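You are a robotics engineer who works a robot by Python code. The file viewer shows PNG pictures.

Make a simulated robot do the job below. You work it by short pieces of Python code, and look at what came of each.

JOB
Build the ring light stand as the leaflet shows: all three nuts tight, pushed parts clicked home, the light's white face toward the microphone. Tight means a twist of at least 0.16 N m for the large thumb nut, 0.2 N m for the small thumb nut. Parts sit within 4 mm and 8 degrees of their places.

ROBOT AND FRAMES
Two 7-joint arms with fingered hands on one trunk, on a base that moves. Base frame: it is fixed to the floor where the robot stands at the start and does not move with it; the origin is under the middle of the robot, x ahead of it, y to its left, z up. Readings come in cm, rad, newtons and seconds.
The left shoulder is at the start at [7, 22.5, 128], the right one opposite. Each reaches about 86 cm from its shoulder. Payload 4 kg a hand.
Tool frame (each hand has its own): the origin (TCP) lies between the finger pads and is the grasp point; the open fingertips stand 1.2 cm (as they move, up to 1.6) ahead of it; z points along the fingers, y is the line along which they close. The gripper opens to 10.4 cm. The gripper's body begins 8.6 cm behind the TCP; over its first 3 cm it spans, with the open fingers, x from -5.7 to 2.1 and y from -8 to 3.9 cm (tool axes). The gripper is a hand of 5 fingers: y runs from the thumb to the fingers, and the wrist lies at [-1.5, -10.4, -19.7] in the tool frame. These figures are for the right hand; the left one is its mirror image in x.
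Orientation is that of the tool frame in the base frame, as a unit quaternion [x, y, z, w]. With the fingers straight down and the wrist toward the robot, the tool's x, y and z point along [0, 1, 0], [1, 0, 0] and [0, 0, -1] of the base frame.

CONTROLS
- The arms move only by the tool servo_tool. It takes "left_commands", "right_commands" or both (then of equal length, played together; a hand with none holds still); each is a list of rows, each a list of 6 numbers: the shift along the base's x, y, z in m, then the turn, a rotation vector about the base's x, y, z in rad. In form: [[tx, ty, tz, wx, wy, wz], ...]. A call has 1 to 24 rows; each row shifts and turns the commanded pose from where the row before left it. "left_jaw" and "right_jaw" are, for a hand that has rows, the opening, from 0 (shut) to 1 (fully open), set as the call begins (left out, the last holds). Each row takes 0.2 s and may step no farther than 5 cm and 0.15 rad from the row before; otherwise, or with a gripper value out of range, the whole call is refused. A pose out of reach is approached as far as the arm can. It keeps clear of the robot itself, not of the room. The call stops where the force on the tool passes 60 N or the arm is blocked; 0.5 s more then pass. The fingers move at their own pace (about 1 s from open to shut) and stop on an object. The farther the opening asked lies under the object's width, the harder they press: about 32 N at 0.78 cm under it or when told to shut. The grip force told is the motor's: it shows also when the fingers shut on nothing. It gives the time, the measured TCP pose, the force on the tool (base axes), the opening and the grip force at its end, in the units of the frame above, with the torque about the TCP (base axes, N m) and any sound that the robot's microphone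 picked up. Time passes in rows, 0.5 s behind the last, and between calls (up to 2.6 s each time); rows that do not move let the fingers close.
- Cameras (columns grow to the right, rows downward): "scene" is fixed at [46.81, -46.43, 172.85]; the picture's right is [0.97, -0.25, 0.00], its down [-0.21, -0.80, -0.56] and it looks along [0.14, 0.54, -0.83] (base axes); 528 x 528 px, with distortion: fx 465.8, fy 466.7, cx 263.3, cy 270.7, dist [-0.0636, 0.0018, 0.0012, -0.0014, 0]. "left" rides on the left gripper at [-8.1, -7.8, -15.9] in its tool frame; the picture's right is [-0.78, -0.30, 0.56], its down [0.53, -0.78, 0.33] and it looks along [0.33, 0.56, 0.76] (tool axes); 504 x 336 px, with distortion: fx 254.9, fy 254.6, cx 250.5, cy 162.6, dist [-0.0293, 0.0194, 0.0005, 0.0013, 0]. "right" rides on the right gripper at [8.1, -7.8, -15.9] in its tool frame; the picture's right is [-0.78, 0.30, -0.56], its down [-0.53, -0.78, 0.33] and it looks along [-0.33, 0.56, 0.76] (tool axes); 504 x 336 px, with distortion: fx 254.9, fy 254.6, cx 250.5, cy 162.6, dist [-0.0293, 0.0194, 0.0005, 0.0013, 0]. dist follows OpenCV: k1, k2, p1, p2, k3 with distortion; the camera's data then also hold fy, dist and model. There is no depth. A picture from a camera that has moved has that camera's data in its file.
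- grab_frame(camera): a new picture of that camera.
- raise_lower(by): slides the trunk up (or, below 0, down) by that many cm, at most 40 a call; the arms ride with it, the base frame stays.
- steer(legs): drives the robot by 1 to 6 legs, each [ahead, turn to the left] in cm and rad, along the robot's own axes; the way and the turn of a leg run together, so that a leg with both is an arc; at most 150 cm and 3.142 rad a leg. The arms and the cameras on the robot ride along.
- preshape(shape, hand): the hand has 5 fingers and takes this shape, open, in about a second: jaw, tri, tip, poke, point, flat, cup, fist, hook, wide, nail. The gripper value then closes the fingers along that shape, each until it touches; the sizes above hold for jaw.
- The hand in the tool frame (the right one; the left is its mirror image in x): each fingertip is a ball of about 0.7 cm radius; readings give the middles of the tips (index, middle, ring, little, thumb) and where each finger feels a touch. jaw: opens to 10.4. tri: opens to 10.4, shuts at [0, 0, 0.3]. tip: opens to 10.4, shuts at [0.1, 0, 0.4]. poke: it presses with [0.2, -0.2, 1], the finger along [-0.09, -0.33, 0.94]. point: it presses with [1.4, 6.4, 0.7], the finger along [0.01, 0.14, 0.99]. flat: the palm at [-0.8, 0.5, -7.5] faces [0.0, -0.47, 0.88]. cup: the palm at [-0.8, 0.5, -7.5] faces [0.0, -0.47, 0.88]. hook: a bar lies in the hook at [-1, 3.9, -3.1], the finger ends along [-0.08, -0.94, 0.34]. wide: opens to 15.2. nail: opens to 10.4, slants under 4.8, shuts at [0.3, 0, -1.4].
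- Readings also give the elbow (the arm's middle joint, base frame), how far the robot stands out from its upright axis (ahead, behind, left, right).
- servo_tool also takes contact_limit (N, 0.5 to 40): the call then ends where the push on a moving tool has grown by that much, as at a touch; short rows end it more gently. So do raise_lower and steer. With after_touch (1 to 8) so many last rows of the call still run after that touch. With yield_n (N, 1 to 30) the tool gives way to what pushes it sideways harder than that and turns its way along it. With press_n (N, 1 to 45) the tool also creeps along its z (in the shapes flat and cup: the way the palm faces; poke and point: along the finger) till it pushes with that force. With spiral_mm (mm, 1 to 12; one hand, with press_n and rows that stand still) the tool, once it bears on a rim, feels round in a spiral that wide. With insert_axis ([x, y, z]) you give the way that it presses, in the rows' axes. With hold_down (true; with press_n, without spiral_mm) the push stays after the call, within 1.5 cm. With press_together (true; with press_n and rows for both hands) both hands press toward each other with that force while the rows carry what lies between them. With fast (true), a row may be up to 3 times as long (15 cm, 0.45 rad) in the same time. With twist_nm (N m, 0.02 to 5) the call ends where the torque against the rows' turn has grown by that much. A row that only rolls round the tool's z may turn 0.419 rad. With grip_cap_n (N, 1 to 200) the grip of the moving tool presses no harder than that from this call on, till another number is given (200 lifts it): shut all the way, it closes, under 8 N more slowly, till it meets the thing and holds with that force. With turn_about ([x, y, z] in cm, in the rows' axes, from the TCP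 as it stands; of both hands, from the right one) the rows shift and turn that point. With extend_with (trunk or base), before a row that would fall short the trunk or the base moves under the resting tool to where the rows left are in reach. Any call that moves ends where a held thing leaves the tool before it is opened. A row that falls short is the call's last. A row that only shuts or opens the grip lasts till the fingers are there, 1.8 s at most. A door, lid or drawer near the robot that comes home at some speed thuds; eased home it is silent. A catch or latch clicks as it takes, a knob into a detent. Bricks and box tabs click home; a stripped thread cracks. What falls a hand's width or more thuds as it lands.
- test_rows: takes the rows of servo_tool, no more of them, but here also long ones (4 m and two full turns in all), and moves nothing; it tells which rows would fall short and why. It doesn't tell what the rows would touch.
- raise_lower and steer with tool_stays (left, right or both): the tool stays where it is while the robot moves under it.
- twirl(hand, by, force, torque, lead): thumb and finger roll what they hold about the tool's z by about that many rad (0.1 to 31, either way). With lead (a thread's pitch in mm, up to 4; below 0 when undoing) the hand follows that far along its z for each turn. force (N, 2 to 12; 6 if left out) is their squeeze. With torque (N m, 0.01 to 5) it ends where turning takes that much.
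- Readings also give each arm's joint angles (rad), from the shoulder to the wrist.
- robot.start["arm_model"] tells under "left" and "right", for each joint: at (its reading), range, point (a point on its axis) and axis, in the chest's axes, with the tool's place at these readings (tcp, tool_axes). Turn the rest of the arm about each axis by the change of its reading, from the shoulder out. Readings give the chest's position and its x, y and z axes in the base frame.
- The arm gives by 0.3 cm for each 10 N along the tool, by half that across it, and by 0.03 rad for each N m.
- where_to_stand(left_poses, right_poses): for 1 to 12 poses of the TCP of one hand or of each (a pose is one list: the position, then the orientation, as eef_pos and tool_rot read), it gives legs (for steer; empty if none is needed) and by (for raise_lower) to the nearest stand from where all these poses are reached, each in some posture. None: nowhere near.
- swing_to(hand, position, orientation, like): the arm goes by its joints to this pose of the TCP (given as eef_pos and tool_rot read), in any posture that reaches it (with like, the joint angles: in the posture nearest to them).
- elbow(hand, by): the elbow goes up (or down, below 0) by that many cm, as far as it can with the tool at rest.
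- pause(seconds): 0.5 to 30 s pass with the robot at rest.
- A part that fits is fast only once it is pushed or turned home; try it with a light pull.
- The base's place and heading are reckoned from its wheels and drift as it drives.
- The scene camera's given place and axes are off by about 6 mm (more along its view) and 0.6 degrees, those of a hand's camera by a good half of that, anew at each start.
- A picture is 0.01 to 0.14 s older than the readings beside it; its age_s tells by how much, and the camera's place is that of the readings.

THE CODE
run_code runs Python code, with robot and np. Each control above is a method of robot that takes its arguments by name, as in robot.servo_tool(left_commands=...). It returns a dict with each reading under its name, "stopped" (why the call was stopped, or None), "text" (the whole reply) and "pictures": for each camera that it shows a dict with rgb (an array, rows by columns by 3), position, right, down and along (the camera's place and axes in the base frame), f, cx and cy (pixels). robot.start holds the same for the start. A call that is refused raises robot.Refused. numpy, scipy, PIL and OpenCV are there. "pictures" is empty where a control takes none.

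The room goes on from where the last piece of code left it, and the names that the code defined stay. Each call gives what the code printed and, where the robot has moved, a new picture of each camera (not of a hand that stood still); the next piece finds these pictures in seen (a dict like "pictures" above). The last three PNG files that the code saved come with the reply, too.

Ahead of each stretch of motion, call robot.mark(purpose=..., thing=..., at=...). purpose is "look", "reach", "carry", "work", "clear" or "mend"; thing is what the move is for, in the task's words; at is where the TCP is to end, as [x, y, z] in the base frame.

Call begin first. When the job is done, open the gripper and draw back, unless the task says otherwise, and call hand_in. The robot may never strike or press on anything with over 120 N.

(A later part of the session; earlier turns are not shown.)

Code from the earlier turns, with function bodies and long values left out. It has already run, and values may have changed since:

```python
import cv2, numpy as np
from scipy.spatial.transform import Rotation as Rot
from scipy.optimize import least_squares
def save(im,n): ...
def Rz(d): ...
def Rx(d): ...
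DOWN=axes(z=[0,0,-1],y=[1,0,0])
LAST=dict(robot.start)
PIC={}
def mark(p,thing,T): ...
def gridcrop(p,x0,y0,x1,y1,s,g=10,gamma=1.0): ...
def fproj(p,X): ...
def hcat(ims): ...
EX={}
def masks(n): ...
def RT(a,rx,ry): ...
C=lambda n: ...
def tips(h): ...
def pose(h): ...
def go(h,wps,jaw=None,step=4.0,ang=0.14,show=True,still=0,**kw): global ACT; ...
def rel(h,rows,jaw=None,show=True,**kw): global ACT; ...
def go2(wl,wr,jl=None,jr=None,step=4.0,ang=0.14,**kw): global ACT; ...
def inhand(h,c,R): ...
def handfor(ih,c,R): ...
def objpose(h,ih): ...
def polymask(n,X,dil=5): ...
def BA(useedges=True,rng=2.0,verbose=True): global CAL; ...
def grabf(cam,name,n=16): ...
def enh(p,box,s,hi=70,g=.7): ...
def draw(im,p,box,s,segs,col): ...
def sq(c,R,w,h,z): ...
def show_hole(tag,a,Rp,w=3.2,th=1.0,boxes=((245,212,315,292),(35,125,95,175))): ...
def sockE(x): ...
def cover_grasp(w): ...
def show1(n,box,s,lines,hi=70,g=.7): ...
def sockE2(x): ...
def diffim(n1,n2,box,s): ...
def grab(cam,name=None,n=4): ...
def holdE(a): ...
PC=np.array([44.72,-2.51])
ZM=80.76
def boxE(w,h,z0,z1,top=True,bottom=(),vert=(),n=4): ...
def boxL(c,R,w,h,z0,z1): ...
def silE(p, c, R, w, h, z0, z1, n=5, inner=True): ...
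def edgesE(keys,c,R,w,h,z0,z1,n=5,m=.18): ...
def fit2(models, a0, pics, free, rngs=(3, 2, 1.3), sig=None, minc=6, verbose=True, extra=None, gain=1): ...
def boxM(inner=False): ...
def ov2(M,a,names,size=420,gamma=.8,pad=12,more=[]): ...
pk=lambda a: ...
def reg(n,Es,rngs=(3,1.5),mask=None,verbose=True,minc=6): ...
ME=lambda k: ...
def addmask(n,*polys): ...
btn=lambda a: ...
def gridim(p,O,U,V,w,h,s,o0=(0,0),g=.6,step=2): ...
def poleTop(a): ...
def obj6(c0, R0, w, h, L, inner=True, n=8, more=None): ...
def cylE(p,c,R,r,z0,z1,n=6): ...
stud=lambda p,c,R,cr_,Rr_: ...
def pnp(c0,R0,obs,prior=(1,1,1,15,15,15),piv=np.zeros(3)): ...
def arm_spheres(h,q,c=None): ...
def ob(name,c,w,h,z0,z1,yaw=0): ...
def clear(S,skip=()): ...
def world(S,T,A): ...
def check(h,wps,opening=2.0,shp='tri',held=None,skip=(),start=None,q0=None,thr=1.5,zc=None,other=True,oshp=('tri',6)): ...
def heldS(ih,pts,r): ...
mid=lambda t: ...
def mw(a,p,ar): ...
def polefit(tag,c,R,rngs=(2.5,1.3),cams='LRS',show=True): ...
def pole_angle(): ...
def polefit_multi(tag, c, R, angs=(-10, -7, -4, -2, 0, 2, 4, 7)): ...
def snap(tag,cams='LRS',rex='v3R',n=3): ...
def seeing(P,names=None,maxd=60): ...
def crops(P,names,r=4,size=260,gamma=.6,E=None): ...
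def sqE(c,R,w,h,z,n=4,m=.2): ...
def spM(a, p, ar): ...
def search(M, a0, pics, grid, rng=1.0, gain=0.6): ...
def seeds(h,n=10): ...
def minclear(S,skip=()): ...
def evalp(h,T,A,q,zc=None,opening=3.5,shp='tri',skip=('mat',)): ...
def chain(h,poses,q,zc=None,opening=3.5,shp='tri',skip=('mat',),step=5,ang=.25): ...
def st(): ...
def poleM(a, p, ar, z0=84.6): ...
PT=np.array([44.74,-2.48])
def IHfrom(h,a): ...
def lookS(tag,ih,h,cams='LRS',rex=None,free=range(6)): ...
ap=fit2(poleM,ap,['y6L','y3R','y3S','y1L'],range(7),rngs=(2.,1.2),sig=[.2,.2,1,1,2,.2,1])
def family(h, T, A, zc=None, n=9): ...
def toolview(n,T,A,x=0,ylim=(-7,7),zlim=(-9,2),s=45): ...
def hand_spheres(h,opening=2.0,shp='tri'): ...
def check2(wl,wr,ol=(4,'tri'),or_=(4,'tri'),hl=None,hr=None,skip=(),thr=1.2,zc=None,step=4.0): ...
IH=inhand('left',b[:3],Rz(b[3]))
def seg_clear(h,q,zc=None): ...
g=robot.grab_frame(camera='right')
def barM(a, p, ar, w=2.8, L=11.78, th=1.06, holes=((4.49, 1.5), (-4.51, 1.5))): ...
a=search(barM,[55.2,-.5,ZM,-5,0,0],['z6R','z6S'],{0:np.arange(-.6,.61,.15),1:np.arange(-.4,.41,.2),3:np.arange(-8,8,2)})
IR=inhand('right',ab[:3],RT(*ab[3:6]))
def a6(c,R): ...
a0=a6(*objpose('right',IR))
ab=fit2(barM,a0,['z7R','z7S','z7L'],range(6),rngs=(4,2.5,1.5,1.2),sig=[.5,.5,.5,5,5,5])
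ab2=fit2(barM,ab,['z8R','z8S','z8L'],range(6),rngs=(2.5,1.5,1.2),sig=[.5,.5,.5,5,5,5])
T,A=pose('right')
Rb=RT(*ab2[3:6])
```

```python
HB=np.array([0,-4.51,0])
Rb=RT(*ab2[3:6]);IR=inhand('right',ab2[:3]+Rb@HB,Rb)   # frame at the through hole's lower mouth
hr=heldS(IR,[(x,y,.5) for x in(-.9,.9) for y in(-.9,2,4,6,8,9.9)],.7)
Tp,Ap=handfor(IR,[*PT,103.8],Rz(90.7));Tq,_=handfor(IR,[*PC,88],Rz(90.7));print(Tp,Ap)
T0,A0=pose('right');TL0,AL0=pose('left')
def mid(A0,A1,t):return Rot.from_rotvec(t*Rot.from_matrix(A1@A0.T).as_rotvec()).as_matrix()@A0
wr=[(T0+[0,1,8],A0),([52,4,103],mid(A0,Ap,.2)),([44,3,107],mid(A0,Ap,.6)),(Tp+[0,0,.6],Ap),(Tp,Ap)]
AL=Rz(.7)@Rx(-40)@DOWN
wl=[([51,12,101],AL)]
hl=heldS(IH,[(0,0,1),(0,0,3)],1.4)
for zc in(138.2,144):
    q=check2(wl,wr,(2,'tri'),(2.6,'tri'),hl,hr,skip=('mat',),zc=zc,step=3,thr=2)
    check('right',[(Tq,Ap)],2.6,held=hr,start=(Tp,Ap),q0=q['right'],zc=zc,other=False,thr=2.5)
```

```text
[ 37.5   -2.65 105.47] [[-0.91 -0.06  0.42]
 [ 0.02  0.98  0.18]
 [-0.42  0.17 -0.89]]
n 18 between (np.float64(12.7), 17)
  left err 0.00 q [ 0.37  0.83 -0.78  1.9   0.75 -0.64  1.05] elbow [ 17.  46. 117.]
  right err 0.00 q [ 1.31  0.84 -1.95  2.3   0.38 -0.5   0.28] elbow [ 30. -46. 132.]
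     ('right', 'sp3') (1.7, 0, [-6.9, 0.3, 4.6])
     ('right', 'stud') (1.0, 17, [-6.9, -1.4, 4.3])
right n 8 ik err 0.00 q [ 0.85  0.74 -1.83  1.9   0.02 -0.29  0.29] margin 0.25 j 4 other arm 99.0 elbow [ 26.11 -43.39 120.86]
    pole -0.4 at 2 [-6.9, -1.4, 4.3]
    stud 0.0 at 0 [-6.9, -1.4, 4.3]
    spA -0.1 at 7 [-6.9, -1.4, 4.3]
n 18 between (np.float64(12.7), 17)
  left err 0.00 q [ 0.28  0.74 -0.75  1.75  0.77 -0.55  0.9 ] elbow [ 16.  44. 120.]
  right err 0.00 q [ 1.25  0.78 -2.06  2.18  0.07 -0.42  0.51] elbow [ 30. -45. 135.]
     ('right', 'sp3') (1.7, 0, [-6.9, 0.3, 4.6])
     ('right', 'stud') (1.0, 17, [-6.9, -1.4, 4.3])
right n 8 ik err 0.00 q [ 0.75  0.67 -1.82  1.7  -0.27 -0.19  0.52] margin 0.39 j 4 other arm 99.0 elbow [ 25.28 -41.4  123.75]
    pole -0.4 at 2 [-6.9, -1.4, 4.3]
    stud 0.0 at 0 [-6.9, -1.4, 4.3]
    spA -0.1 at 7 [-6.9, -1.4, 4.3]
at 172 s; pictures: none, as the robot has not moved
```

```python
wl=[([56,22,101],AL),([50,8.5,100],AL)]
q=check2(wl,wr,(2,'tri'),(2.6,'tri'),hl,hr,skip=('mat',),step=3,thr=2)
mark('carry','red arm',Tp)
r=go2(wl,wr,step=2.6,ang=.11)
snap('z9',rex=None,n=4)
save(hcat([PIC['z9L']['rgb'],PIC['z9R']['rgb']]),'b.png')
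save(crops([42,PC[1],103],['z9L','z9R','z9S'],r=7.5,size=460,gamma=.8),'a.png');print(tips('right'))
```

```text
n 18 between (np.float64(9.5), 17)
  left err 0.00 q [ 0.34  0.74 -0.8   1.91  0.61 -0.69  1.13] elbow [ 17.  44. 115.]
  right err 0.00 q [ 1.31  0.85 -1.94  2.3   0.38 -0.5   0.28] elbow [ 30. -46. 132.]
     ('right', 'sp3') (1.7, 0, [-6.9, 0.3, 4.6])
     ('right', 'stud') (1.0, 17, [-6.9, -1.4, 4.3])
t 177.5 stopped: None | chest z 138.26
  left [ 50.03   8.51 100.02] y [ 1.    0.01 -0.  ] z [ 0.01 -0.64 -0.77] F [ 0.08 -0.67 -0.4 ] M [-0.   -0.01  0.  ] w 1.65 g 10.0 
    q [ 0.37  0.77 -0.83  1.91  0.61 -0.67  1.16]
  right [ 37.47  -2.67 105.46] y [-0.06  0.98  0.17] z [ 0.42  0.18 -0.89] F [ 0.32 -0.01 -1.3 ] M [-0.03  0.04  0.  ] w 2.04 g 9.7 
    q [ 1.29  0.84 -1.92  2.3   0.4  -0.51  0.26]
  > left_touch: [[-0.86, 0.99, 0.38], [0.87, 1.1, 0.33], -, -, [-0.02, -1.19, 0.34]]
  > right_touch: [[0.93, 1.5, 0.31], [-0.49, 1.36, 1.16], -, -, [0.02, -1.48, 0.4]]
  > left joints allow a turn about the tool's z of: [0.349, -2.443]
  > right joints allow a turn about the tool's z of: [2.793, -0.698]
[[ 0.87  1.91  0.44]
 [-0.85  1.64  0.38]
 [-2.5  -0.37 -6.55]
 [-3.69 -0.61 -6.84]
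 [ 0.09 -1.88  0.3 ]]
at 177 s; pictures: scene, right, left, b.png, a.png
```

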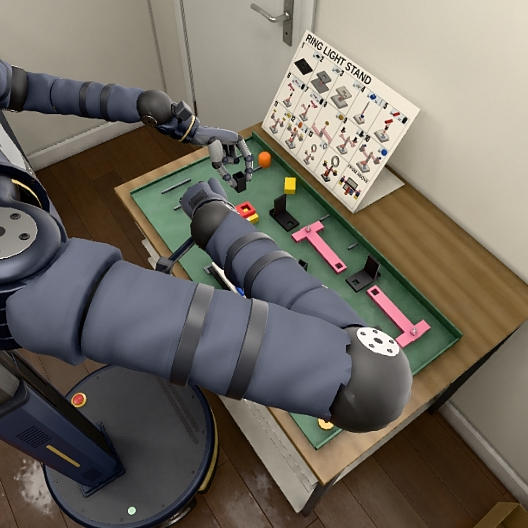

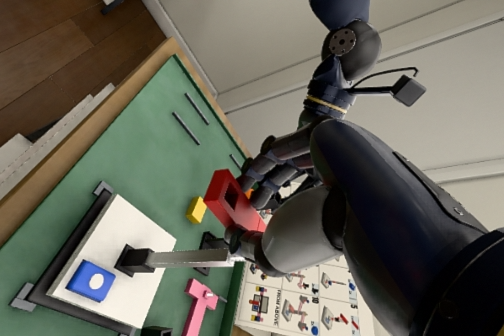

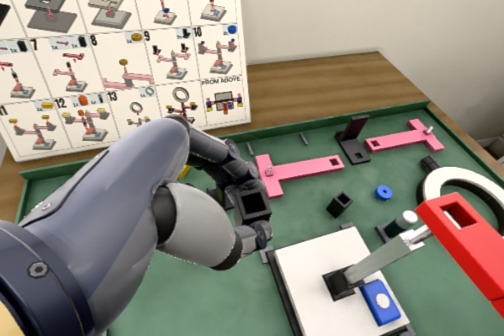

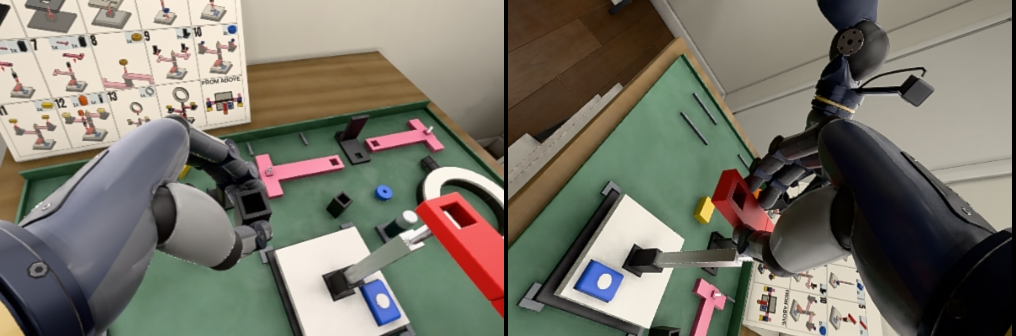

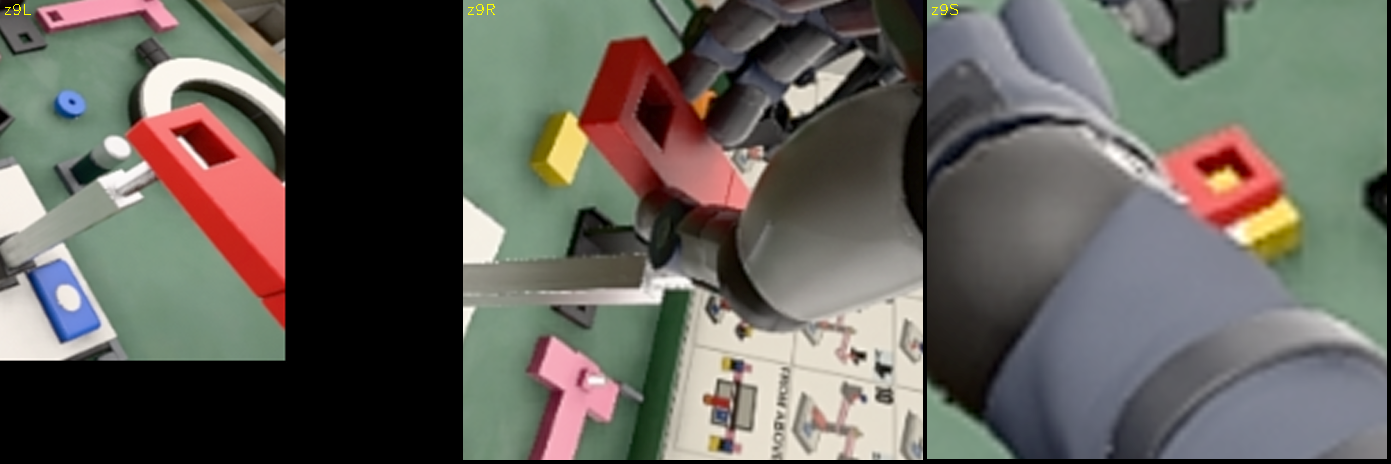

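```python
def occl(n,hands=('left','right'),grow=0.,own=False,shp={'left':(2,'tri'),'right':(2.6,'tri')},arms=True):
    # mask of what the robot's arms and hands cover in picture n (present posture)
    p=C(n);H,W=p['rgb'].shape[:2];m=np.zeros((H,W),np.uint8)
    for h in hands:
        if n[-1]==h[0].upper():continue
        S=world(hand_spheres(h,*shp[h]),*pose(h))
        if arms:
            a=arm_spheres(h,LAST[h+'_joint angles']);a[:,3]-=.5;S=np.vstack([S,a])
        d=(S[:,:3]-p['position'])@p['along'];k=(d>4)&(np.linalg.norm(S[:,:3]-p['position'],axis=1)<2.2*d);S=S[k];d=d[k]
        if len(S):
            for (u,v),r_,dd in zip(fproj(p,S[:,:3]),S[:,3],d):cv2.circle(m,(int(u),int(v)),int((r_+grow)*p['f']/dd+.5),1,-1)
    if masks(n) is not None:m=np.maximum(m,masks(n).astype(np.uint8))
    return m
def look(tag,M,a0,cams='LRS',free=range(6),sig=[.4,.4,.4,4,4,4],ctr=None,r=5,rex={},rngs=(3,2,1.3),gain=1,fresh=True,more=None,gamma=.8,useocc=True,size=460):
    if fresh:snap(tag,cams,rex=None,n=3)
    mk={tag+k:(occl(tag+k) if useocc else masks(tag+k)) for k in cams}
    for k in cams:
        if k in rex:EX[tag+k]=EX[rex[k]]
        elif k!='S':reg(tag+k,st()+([poleM(ap,C(tag+k),ap,z0=POLEZ)] if POLEZ<98 else []),rngs=(3,1.5,1.2),mask=mk[tag+k],verbose=False)
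    print('pred',np.array(a0)[:6]);a=fit2(M,a0,[tag+k for k in cams],free,rngs=rngs,sig=sig,extra=mk,gain=gain)
    save(crops(a[:3] if ctr is None else ctr,[tag+k for k in cams],r=r,size=size,gamma=gamma,E=lambda p:[M(a,p,a)]+([poleM(ap,p,ap,z0=min(POLEZ,97))] if more is None else more(p))),'a.png');return a
POLEZ=88.5
def redM(a,p,ar):
    f=lambda a:np.r_[a[:3]-RT(*a[3:6])@HB,a[3:6]]
    return barM(f(a),p,f(ar))
ar_=look('z9',redM,a6(*objpose('right',IR)),fresh=False,ctr=[43.5,-2.5,102.5],r=6)
print(EX['z9L'],EX['z9R'])
apn=fit2(poleM,ap,['z9L','z9R'],[0,1,2,3,6],rngs=(2.,1.2),sig=[.2,.2,1,1,1])
```

```text
pred [ 44.7   -2.51 103.79  90.6   -0.05   0.04]
fit [ 44.46  -2.64 103.61  89.83  -0.37   3.3 ] n [13, 43, 22] med [0.38, 0.18, 0.11]
[ 0.03  0.1   0.02  0.04 -0.12 -0.13] [-0.15  0.12 -0.09  0.    0.11 -0.14]
fit [ 44.7   -2.57  -0.17   0.15   2.61   1.37  99.61 102.8 ] n [74, 55] med [0.21, 0.29]
at 177 s; pictures: a.png
```

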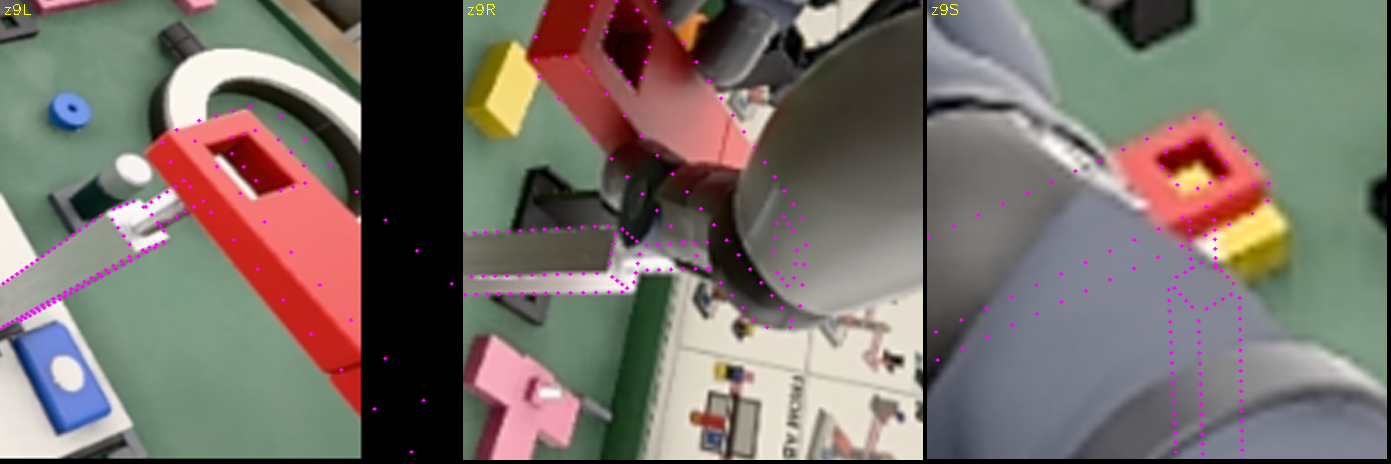

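```python
a0=a6(*objpose('right',IR))
uv=lambda n,P:fproj(C(n),np.atleast_2d(P))
save(hcat([gridcrop(PIC['z9L'],400,170,504,310,6),gridcrop(PIC['z9S'],225,190,275,240,14)]),'b.png')
a=search(redM,a0,['z9L'],{0:np.arange(-.9,.91,.15),1:np.arange(-.9,1.21,.15),2:np.arange(-.9,.91,.3)},rng=1.5,gain=1);print(a)
ar_=look('z9',redM,a,fresh=False,ctr=[43.5,-2.5,102.5],r=6,rngs=(6,4,2.5,1.3),sig=[1,1,1,8,8,8])
```

```text
[ 44.7   -2.96 102.89  90.6   -0.05   0.04]
pred [ 44.7   -2.96 102.89  90.6   -0.05   0.04]
fit [ 44.64  -2.85 102.91  92.     0.2    1.23] n [34, 14, 21] med [0.26, 0.76, 0.43]
at 177 s; pictures: b.png, a.png
```

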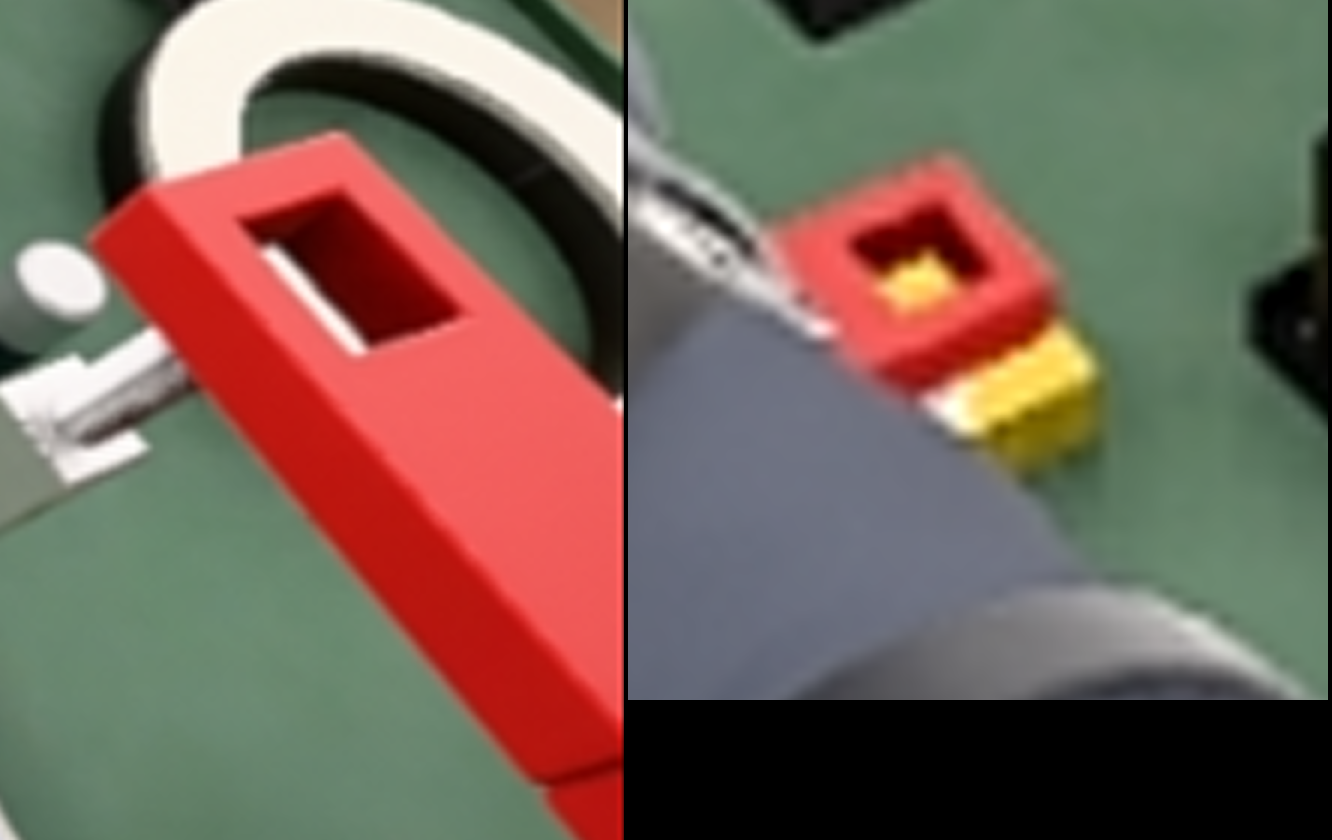

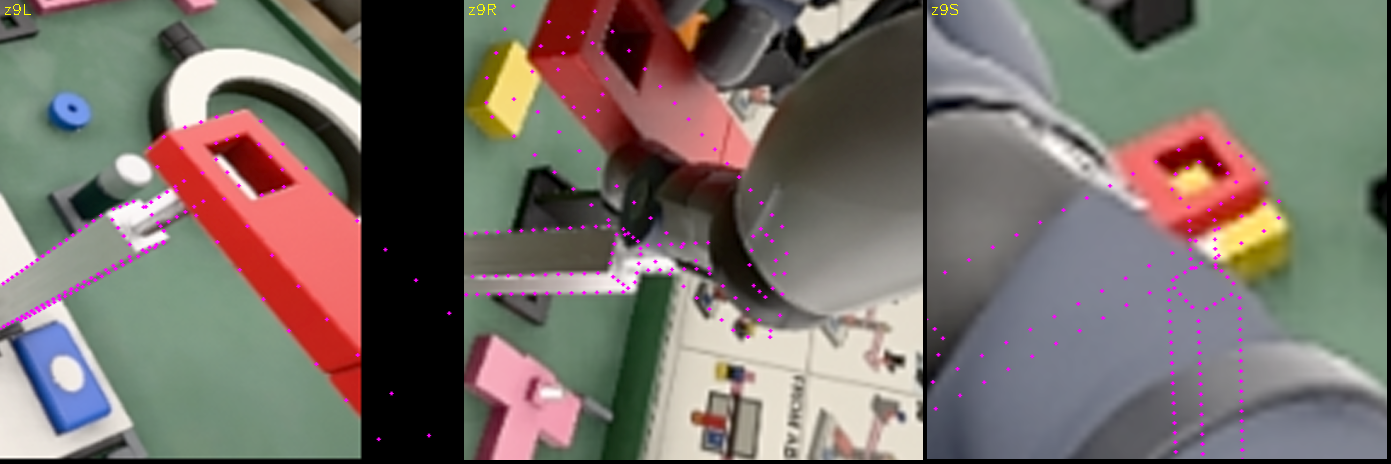

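```python
fL=lambda u,v:(400+(u+.5)/6-.5,170+(v+.5)/6-.5);fS=lambda u,v:(225+(u-628+.5)/14-.5,190+(v+.5)/14-.5)
def tri2(obs,x0):
    r=least_squares(lambda P:np.concatenate([fproj(C(n),P[None])[0]-np.array(uv) for n,uv in obs]),np.array(x0,float));return r.x,np.abs(r.fun).max()
prs=[((240,220),(935,200)),((345,190),(993,272)),((470,312),(905,318)),((365,353),(850,242)),((152,185),(945,152)),((340,131),(1060,282))]
Q=[]
for l,s in prs:
    P,e=tri2([('z9L',fL(*l)),('z9S',fS(*s))],[44,-2,104]);Q.append(P);print(P,round(e,2))
hc=np.mean(Q[:4],0);print(hc)
a0=a6(*objpose('right',IR));a0[:3]=hc-[0,0,1.06]
ar_=look('z9',redM,a0,cams='LS',fresh=False,ctr=[43.5,-2.5,102.5],r=6,rngs=(6,4,2.5,1.3),sig=[.3,.3,.3,8,8,8])
ar_=look('z9',redM,ar_,fresh=False,ctr=[43.5,-2.5,102.5],r=6,rngs=(6,4,2.5,1.3),sig=[.3,.3,.3,8,8,8])
```

```text
[ 45.32  -1.68 104.38] 0.18
[ 45.33  -3.17 104.29] 0.04
[ 43.86  -3.25 104.39] 0.11
[ 43.8   -1.75 104.48] 0.51
[ 45.9   -1.03 104.39] 0.26
[ 45.96  -3.79 104.21] 0.31
[ 44.57  -2.46 104.38]
pred [ 44.57  -2.46 103.32  90.6   -0.05   0.04]
fit [ 44.51  -2.36 103.32  90.53   2.     3.86] n [35, 21] med [0.16, 0.19]
pred [ 44.51  -2.36 103.32  90.53   2.     3.86]
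fit [ 44.5   -2.37 103.31  90.56   1.3    4.62] n [35, 43, 21] med [0.23, 0.41, 0.18]
at 177 s; pictures: a.png
```

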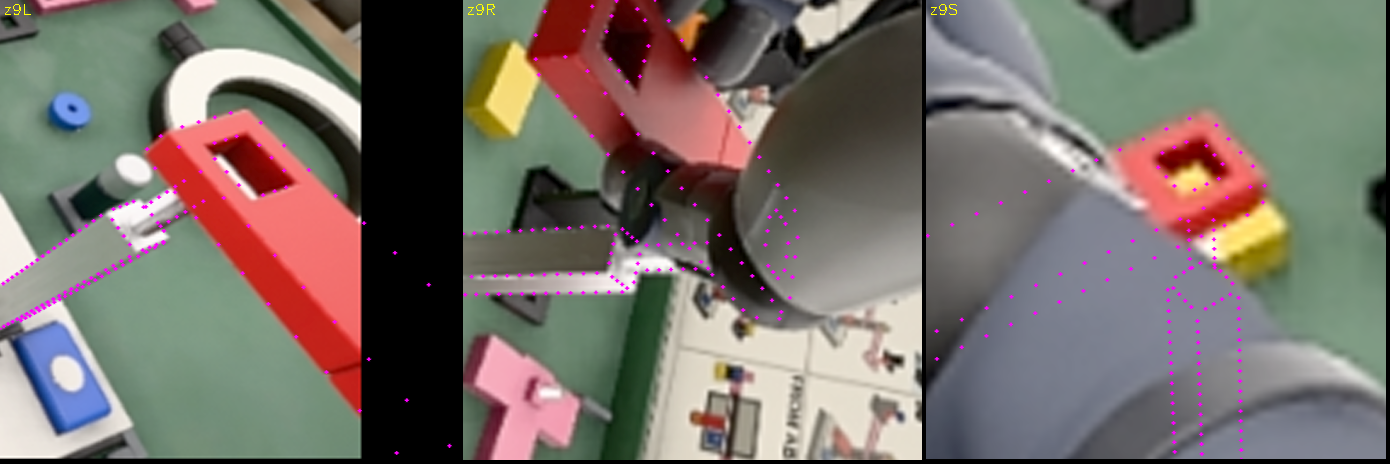

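```python
PT=np.array([44.73,-2.52])
IR=IHfrom('right',ar_)
T1,A1=handfor(IR,[*PT,103.2],Rz(90.7));T2,_=handfor(IR,[*PT,100.15],Rz(90.7))
mark('carry','red arm',handfor(IR,[*PC,88],Rz(90.7))[0])
r=go('right',[(T1,A1,.3),(T2,A1,.8)])
ar_=look('a1',redM,a6(*objpose('right',IR)),rex={'L':'z9L'},ctr=[43.8,-2.5,100.5],r=4,rngs=(5,3,2,1.3))
```

```text
t 179.3 stopped: None | chest z 138.26
  right [ 37.55  -2.75 101.72] y [-0.07  0.99  0.14] z [ 0.49  0.16 -0.86] F [-0.85  0.31 -1.  ] M [-0.01  0.03  0.01] w 2.04 g 10.0 
    q [ 1.12  0.82 -1.88  2.25  0.18 -0.54  0.27]
  > left_touch: [[-0.91, 0.98, 0.39], [0.9, 0.96, 0.27], -, -, [-0.04, -1.25, 0.31]]
  > right_touch: [[0.91, 1.53, 0.33], [-0.52, 1.45, 1.02], -, -, [0.06, -1.38, 0.3]]
  > right joints allow a turn about the tool's z of: [2.793, -0.873]
pred [ 44.74  -2.51 100.13  90.6   -0.     0.07]
fit [ 44.66  -2.4  100.07  90.64   0.18  -0.07] n [42, 44, 34] med [0.15, 0.38, 0.17]
at 179 s; pictures: scene, right, a.png
```

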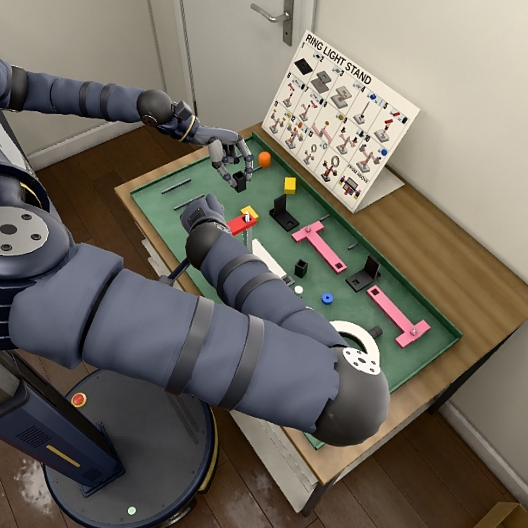

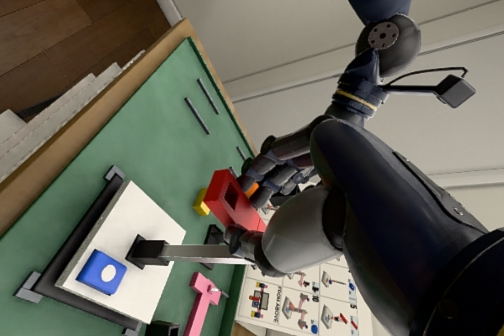

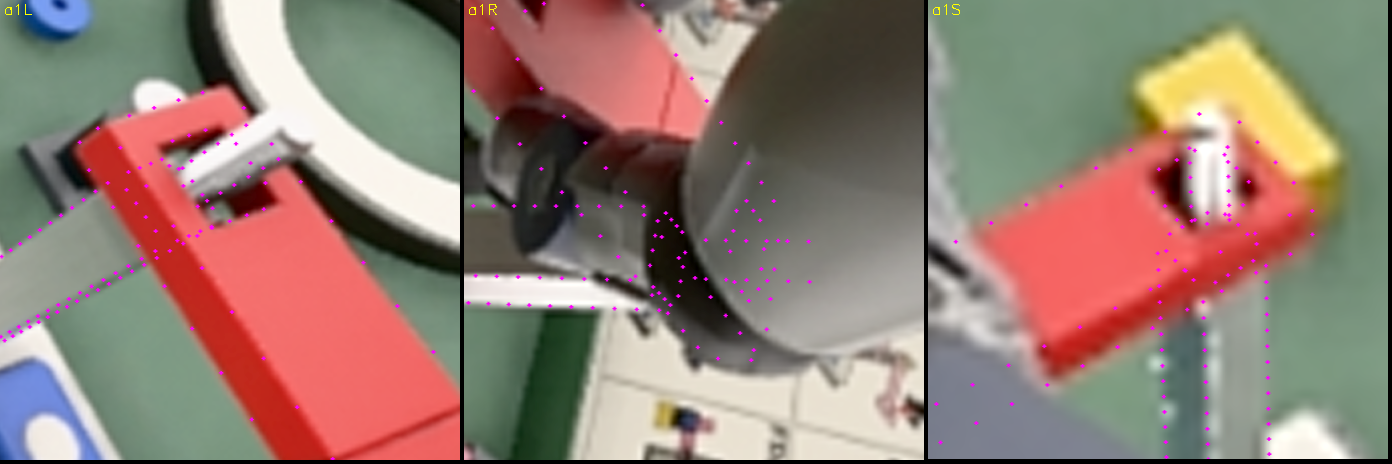

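```python
def studM(a,p,ar):
    # x,y,r,z0,z1,zp0,zp1 : stud between z0 and z1, square pole between zp0 and zp1
    c=np.array([a[0],a[1],0.]);cr=np.array([ar[0],ar[1],0.]);E=[cylE(p,c,np.eye(3),a[2],a[3],a[4],n=8)]
    if a[6]>a[5]:
        k=[kk for kk in silE(p,cr,Rz(1),1.36,1.36,a[5],a[6],inner=False) if kk[0]==2]
        E+=[edgesE([kk],c,Rz(1),1.36,1.36,a[5],a[6],n=8,m=.05) for kk in k]
    return np.vstack(E)
s=fit2(studM,[*PT,.39,101.3,102.6,95,98],['a1L','a1S'],[0,1,2],rngs=(2,1.3),sig=[.3,.3,.1])
s2=fit2(studM,[*PT,.39,101.3,102.6,0,0],['a1L','a1S'],[0,1,2],rngs=(2,1.3),sig=[.3,.3,.1])
save(crops([44.7,-2.5,100.5],['a1L','a1S'],r=3.5,size=690,gamma=.8,E=lambda p:[studM(s,p,s),redM(ar_,p,ar_)]),'a.png')
```

```text
fit [ 44.72  -2.61   0.4  101.3  102.6   95.    98.  ] n [28, 31] med [0.1, 0.18]
fit [ 44.78  -2.59   0.33 101.3  102.6    0.     0.  ] n [16, 16] med [0.08, 0.1]
at 179 s; pictures: a.png
```

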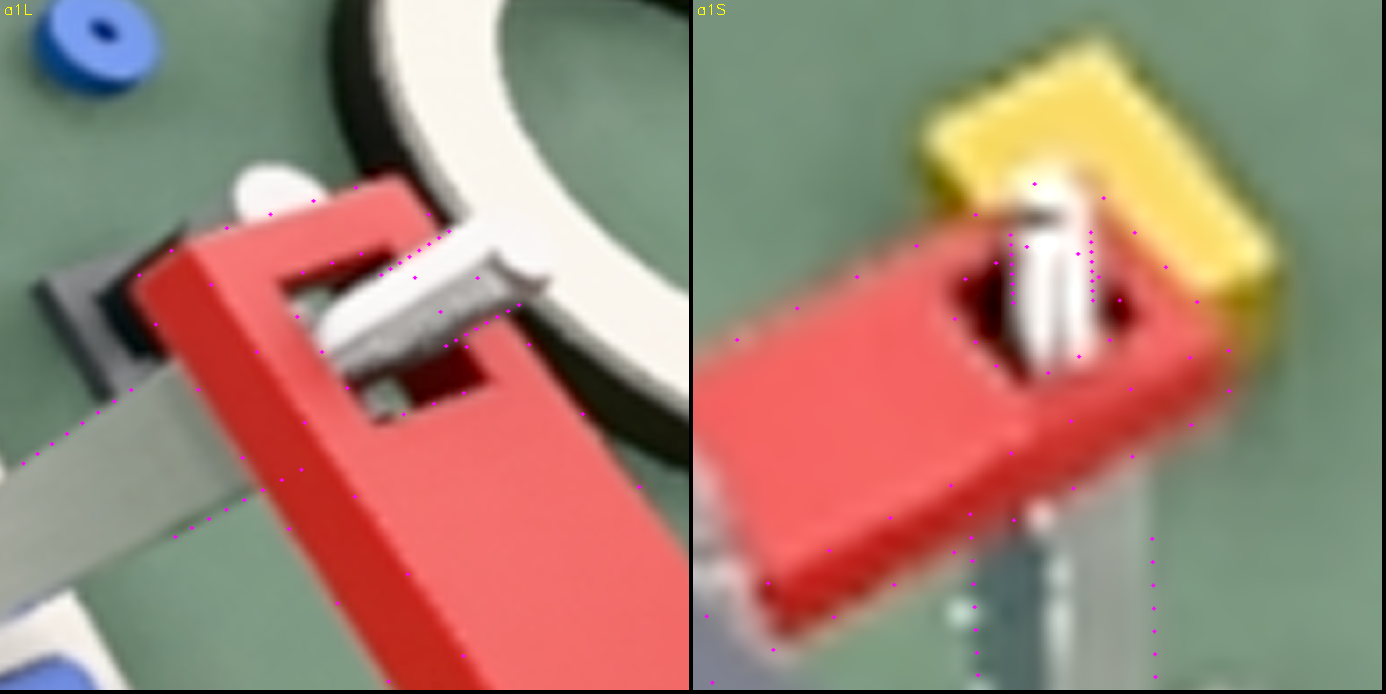

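```python
IR=IHfrom('right',ar_)
r=rel('right',[[.08,-.11,-.1],[0,0,-.2],[0,0,-.2],[0,0,-.2],[0,0,-.2],[0,0,-.2]],contact_limit=2)
ar_=look('a2',redM,a6(*objpose('right',IR)),rex={'L':'z9L'},ctr=[43.8,-2.5,99.5],r=4,rngs=(6,4,2,1.3),sig=[.4,.4,.6,4,4,8])
```

```text
t 180.8 stopped: None | chest z 138.26
  right [ 37.63  -2.83 100.61] y [-0.07  0.99  0.14] z [ 0.49  0.16 -0.86] F [ 0.15 -0.16 -0.3 ] M [-0.04  0.04 -0.03] w 2.04 g 9.9 
    q [ 1.09  0.82 -1.88  2.22  0.16 -0.52  0.26]
  > left_touch: [[-0.9, 0.96, 0.37], [0.87, 1.04, 0.33], -, -, [0.06, -1.27, 0.23]]
  > right_touch: [[0.83, 1.51, 0.37], [-0.49, 1.38, 1.08], -, -, [0.04, -1.38, 0.47]]
  > right joints allow a turn about the tool's z of: [2.793, -0.873]
pred [44.73 -2.48 98.96 90.56  0.18 -0.02]
fit [44.75 -2.53 99.08 90.2   0.61 -0.32] n [46, 43, 36] med [0.25, 0.4, 0.13]
at 181 s; pictures: scene, right, a.png
```

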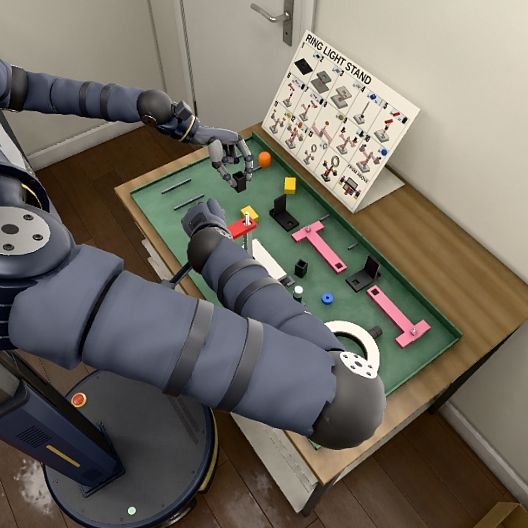

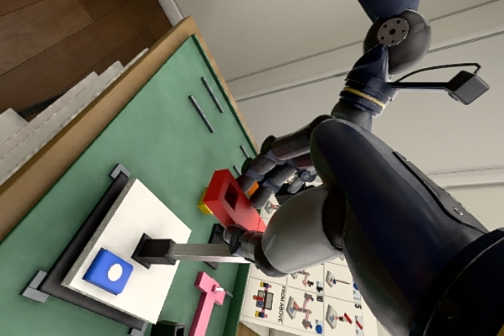

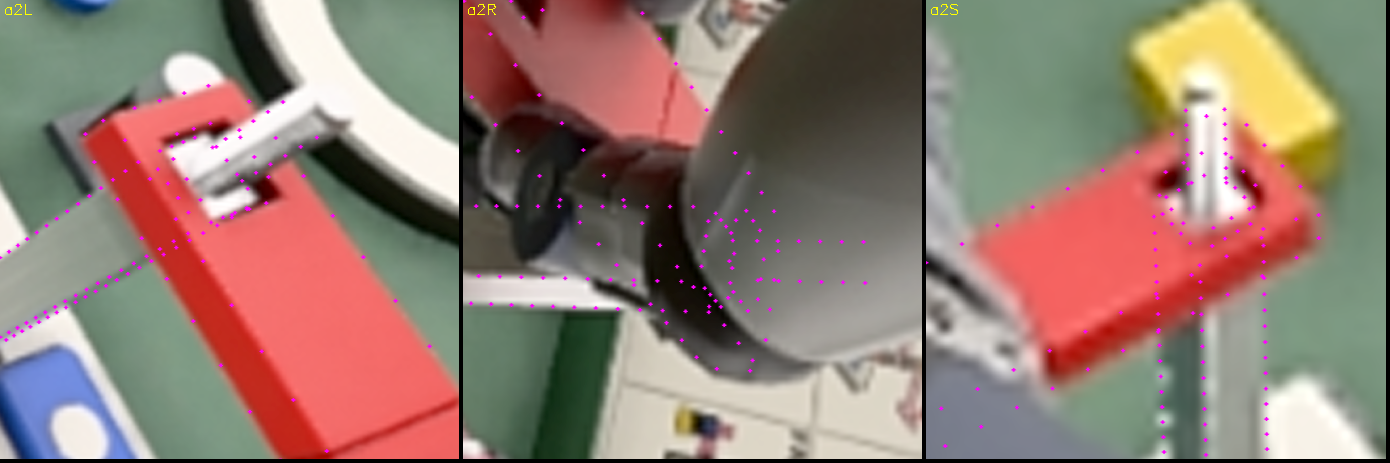

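```python
IR=IHfrom('right',ar_)
r=rel('right',[[-.002,0,-.5]]*22,contact_limit=3)
ar_=look('a3',redM,a6(*objpose('right',IR)),rex={'L':'z9L'},r=5,rngs=(6,4,2,1.3),sig=[.4,.4,.6,4,4,8])
```

```text
t 182.0 stopped: stopped in row 4 (right hand): the force on the tool changed by as much as was asked; the commanded pose now lies on the row's line, as far along as the tool got | chest z 138.25
  right [37.55 -2.78 99.87] y [-0.07  0.99  0.14] z [ 0.48  0.16 -0.86] F [-0.04 -0.41  0.4 ] M [-0.01  0.   -0.05] w 2.03 g 12.3 
    q [ 1.07  0.82 -1.87  2.21  0.14 -0.51  0.26]
  > left_touch: [[-0.94, 0.98, 0.41], [0.88, 1.0, 0.3], -, -, [0.06, -1.09, 0.28]]
  > right_touch: [[0.85, 1.41, 0.39], [-0.76, 1.42, 1.15], -, -, [0.07, -1.44, 0.46]]
  > right joints allow a turn about the tool's z of: [2.793, -0.873]
  > stopped in row 4 (right hand): the force on the tool changed by as much as was asked; the commanded pose now lies on the row's line, as far along as the tool got
pred [44.67 -2.49 98.32 90.23  0.54 -0.22]
fit [44.76 -2.51 98.69 91.48  0.44 -3.1 ] n [43, 45, 36] med [0.2, 0.42, 0.18]
at 182 s; pictures: scene, right, a.png
```

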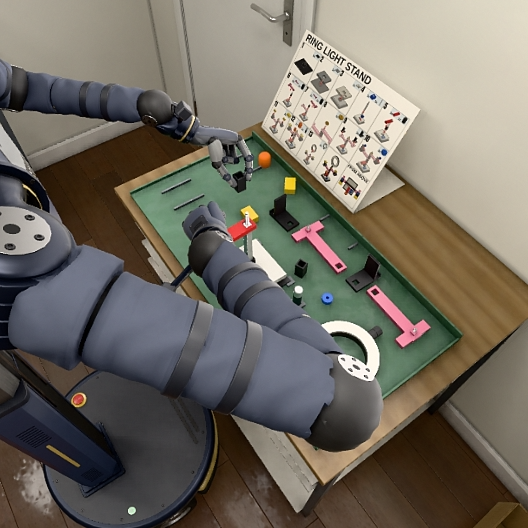

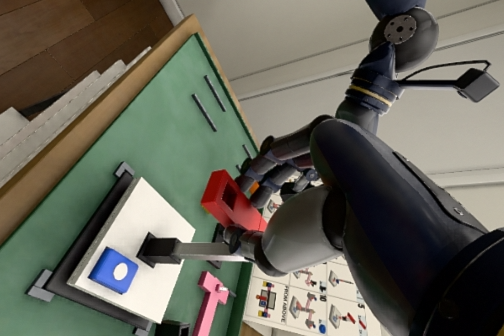

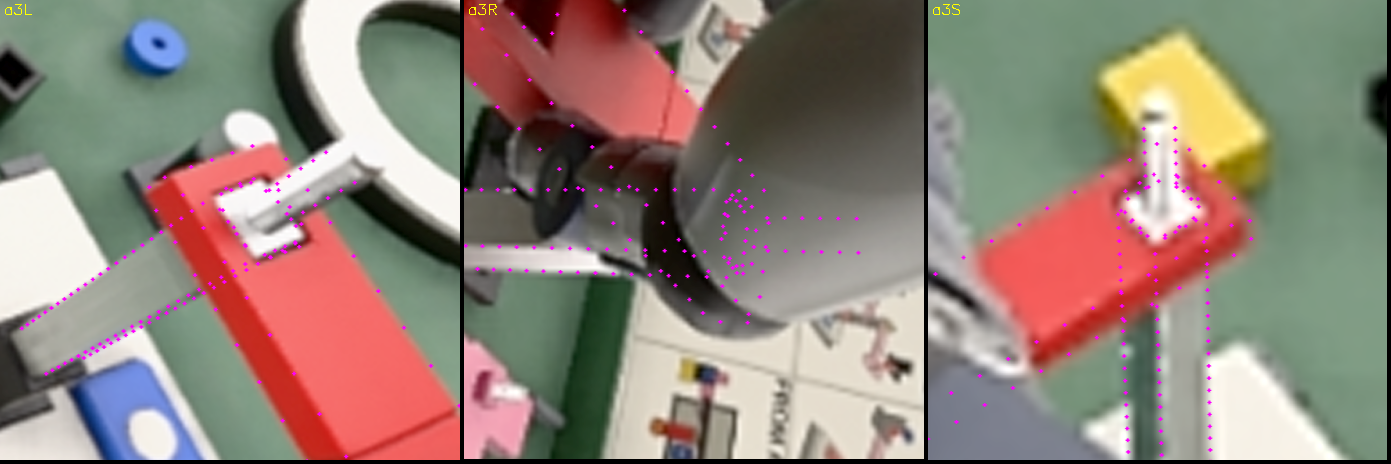

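```python
IR=IHfrom('right',ar_);T,A=pose('right');hv=ar_[:3]+[0,0,.5]-T
w=np.radians([0,4.2,-.6])/3
r=rel('right',[[.01,0,0,*w]]*3,turn_about=hv)
r=rel('right',[[0,0,-.2]]+[[0,0,-.4]]*4,yield_n=1,contact_limit=3)
ar_=look('a4',redM,a6(*objpose('right',IR)),rex={'L':'z9L'},r=5,rngs=(6,4,2,1.3),sig=[.4,.4,.6,4,4,8])
```

```text
t 182.9 stopped: None | chest z 138.25
  right [ 37.63  -2.69 100.33] y [-0.05  0.99  0.14] z [ 0.43  0.15 -0.89] F [-0.63 -1.15 -0.4 ] M [ 0.    0.01 -0.01] w 2.02 g 9.7 
    q [ 1.14  0.81 -1.91  2.2   0.26 -0.5   0.26]
  > left_touch: [[-0.84, 1.03, 0.33], [0.9, 0.94, 0.35], -, -, [0.04, -1.22, 0.35]]
  > right_touch: [[0.89, 1.36, 0.41], [-0.53, 1.36, 1.08], -, -, [0.09, -1.46, 0.34]]
  > right joints allow a turn about the tool's z of: [2.793, -0.698]
t 184.5 stopped: stopped in row 5 (right hand): the force on the tool changed by as much as was asked; the commanded pose now lies on the row's line, as far along as the tool got | chest z 138.25
  right [37.61 -2.54 99.11] y [-0.05  0.99  0.14] z [ 0.43  0.15 -0.89] F [-1.17 -1.17 -0.7 ] M [-0.03  0.03 -0.02] w 2.07 g 11.1 
    q [ 1.1   0.8  -1.9   2.17  0.23 -0.49  0.26]
  > left_touch: [[-0.93, 1.03, 0.47], [0.99, 1.0, 0.23], -, -, [-0.01, -1.17, 0.31]]
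  > right_touch: [[0.92, 1.38, 0.32], [-0.77, 1.24, 1.15], -, -, [-0.03, -1.39, 0.39]]
  > right joints allow a turn about the tool's z of: [2.793, -0.698]
  > stopped in row 5 (right hand): the force on the tool changed by as much as was asked; the commanded pose now lies on the row's line, as far along as the tool got
pred [44.73 -2.36 97.45 90.72  0.26  0.71]
fit [44.74 -2.51 97.38 89.89  0.59  1.53] n [44, 43, 32] med [0.2, 0.4, 0.18]
at 184 s; pictures: scene, right, a.png
```

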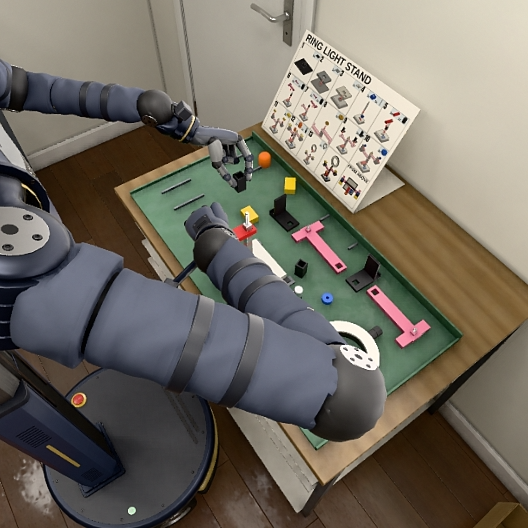

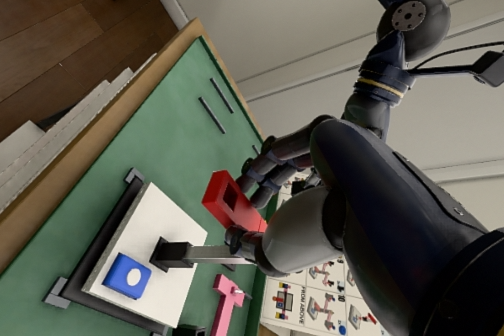

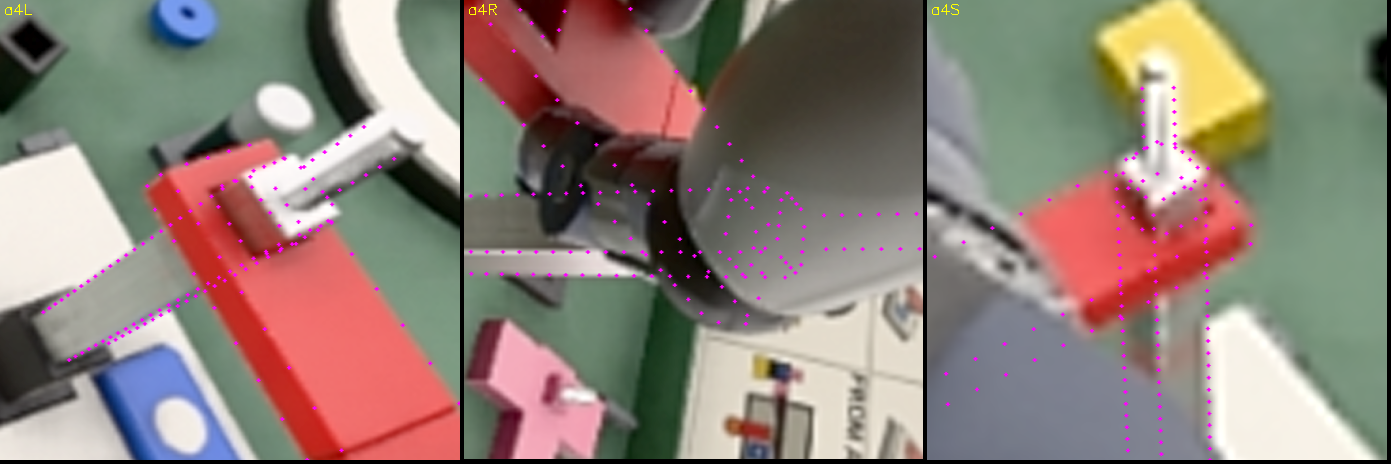

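```python
IR=IHfrom('right',ar_)
r=rel('right',[[-.01,-.04,-.3],[-.01,-.04,-.5]]+[[0,0,-.5]]*8,yield_n=1.5,contact_limit=6)
ar_=look('a5',redM,a6(*objpose('right',IR)),rex={'L':'z9L'},r=5,rngs=(6,4,2,1.3),sig=[.4,.4,.6,4,4,8])
```

```text
t 186.9 stopped: None | chest z 138.26
  right [37.61 -2.64 94.29] y [-0.05  0.99  0.14] z [ 0.43  0.15 -0.89] F [-1.44  0.42 -0.5 ] M [-0.    0.02 -0.03] w 2.02 g 9.9 
    q [ 0.96  0.77 -1.86  2.05  0.13 -0.42  0.26]
  > left_touch: [[-0.78, 1.03, 0.39], [1.01, 1.04, 0.28], -, -, [0.02, -1.27, 0.25]]
  > right_touch: [[0.88, 1.37, 0.26], [-0.81, 1.44, 1.04], -, -, [-0.05, -1.32, 0.37]]
  > right joints allow a turn about the tool's z of: [2.618, -0.698]
pred [44.74 -2.61 92.56 89.89  0.62  1.5 ]
fit [44.74 -2.53 92.68 90.34 -1.06  0.69] n [41, 44, 31] med [0.38, 0.35, 0.19]
at 187 s; pictures: scene, right, a.png
```

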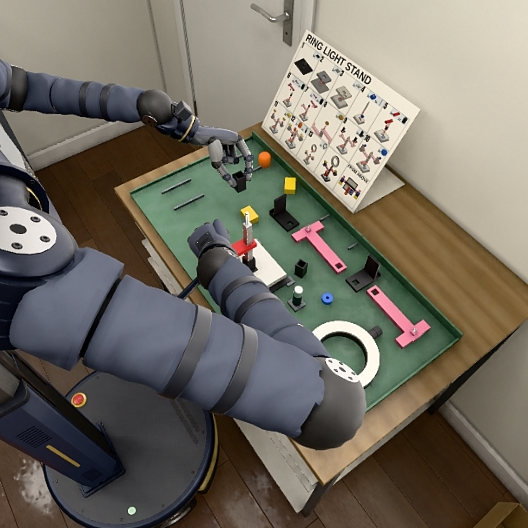

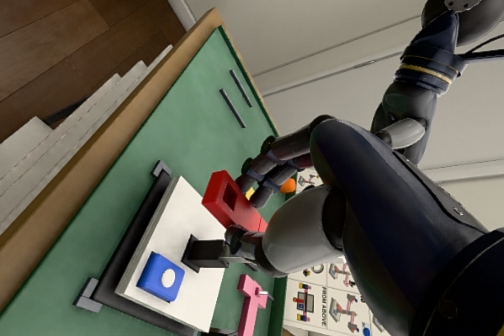

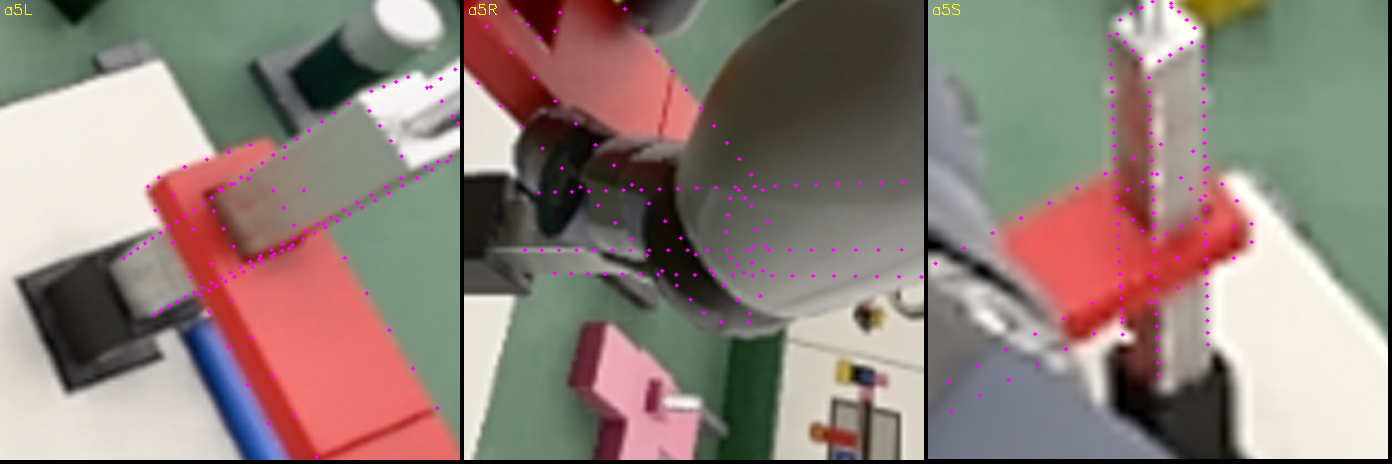

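```python
IR=IHfrom('right',ar_)
r=rel('right',[[-.005,0,-.5]]*9+[[0,0,-.2],[0,0,-.15]],yield_n=1.5,contact_limit=6)
ar_=look('a6',redM,a6(*objpose('right',IR)),rex={'L':'z9L'},r=5,rngs=(6,4,2,1.3),sig=[.4,.4,.6,4,4,8])
```

```text
t 189.3 stopped: None | chest z 138.26
  right [37.52 -2.68 89.46] y [-0.05  0.99  0.15] z [ 0.43  0.15 -0.89] F [-1.84 -0.08  1.1 ] M [ 0.03 -0.05  0.03] w 2.02 g 10.5 
    q [ 0.84  0.73 -1.82  1.9   0.04 -0.34  0.26]
  > left_touch: [[-0.88, 0.97, 0.39], [1.0, 0.94, 0.31], -, -, [-0.03, -1.23, 0.38]]
  > right_touch: [[0.88, 1.38, 0.31], [-0.81, 1.39, 1.04], -, -, [-0.05, -1.39, 0.37]]
  > right joints allow a turn about the tool's z of: [2.094, -0.698]
pred [44.65 -2.56 87.86 90.38 -1.02  0.65]
fit [44.75 -2.53 88.17 90.56 -0.93 -1.49] n [41, 45, 33] med [0.33, 0.31, 0.22]
at 189 s; pictures: scene, right, a.png
```

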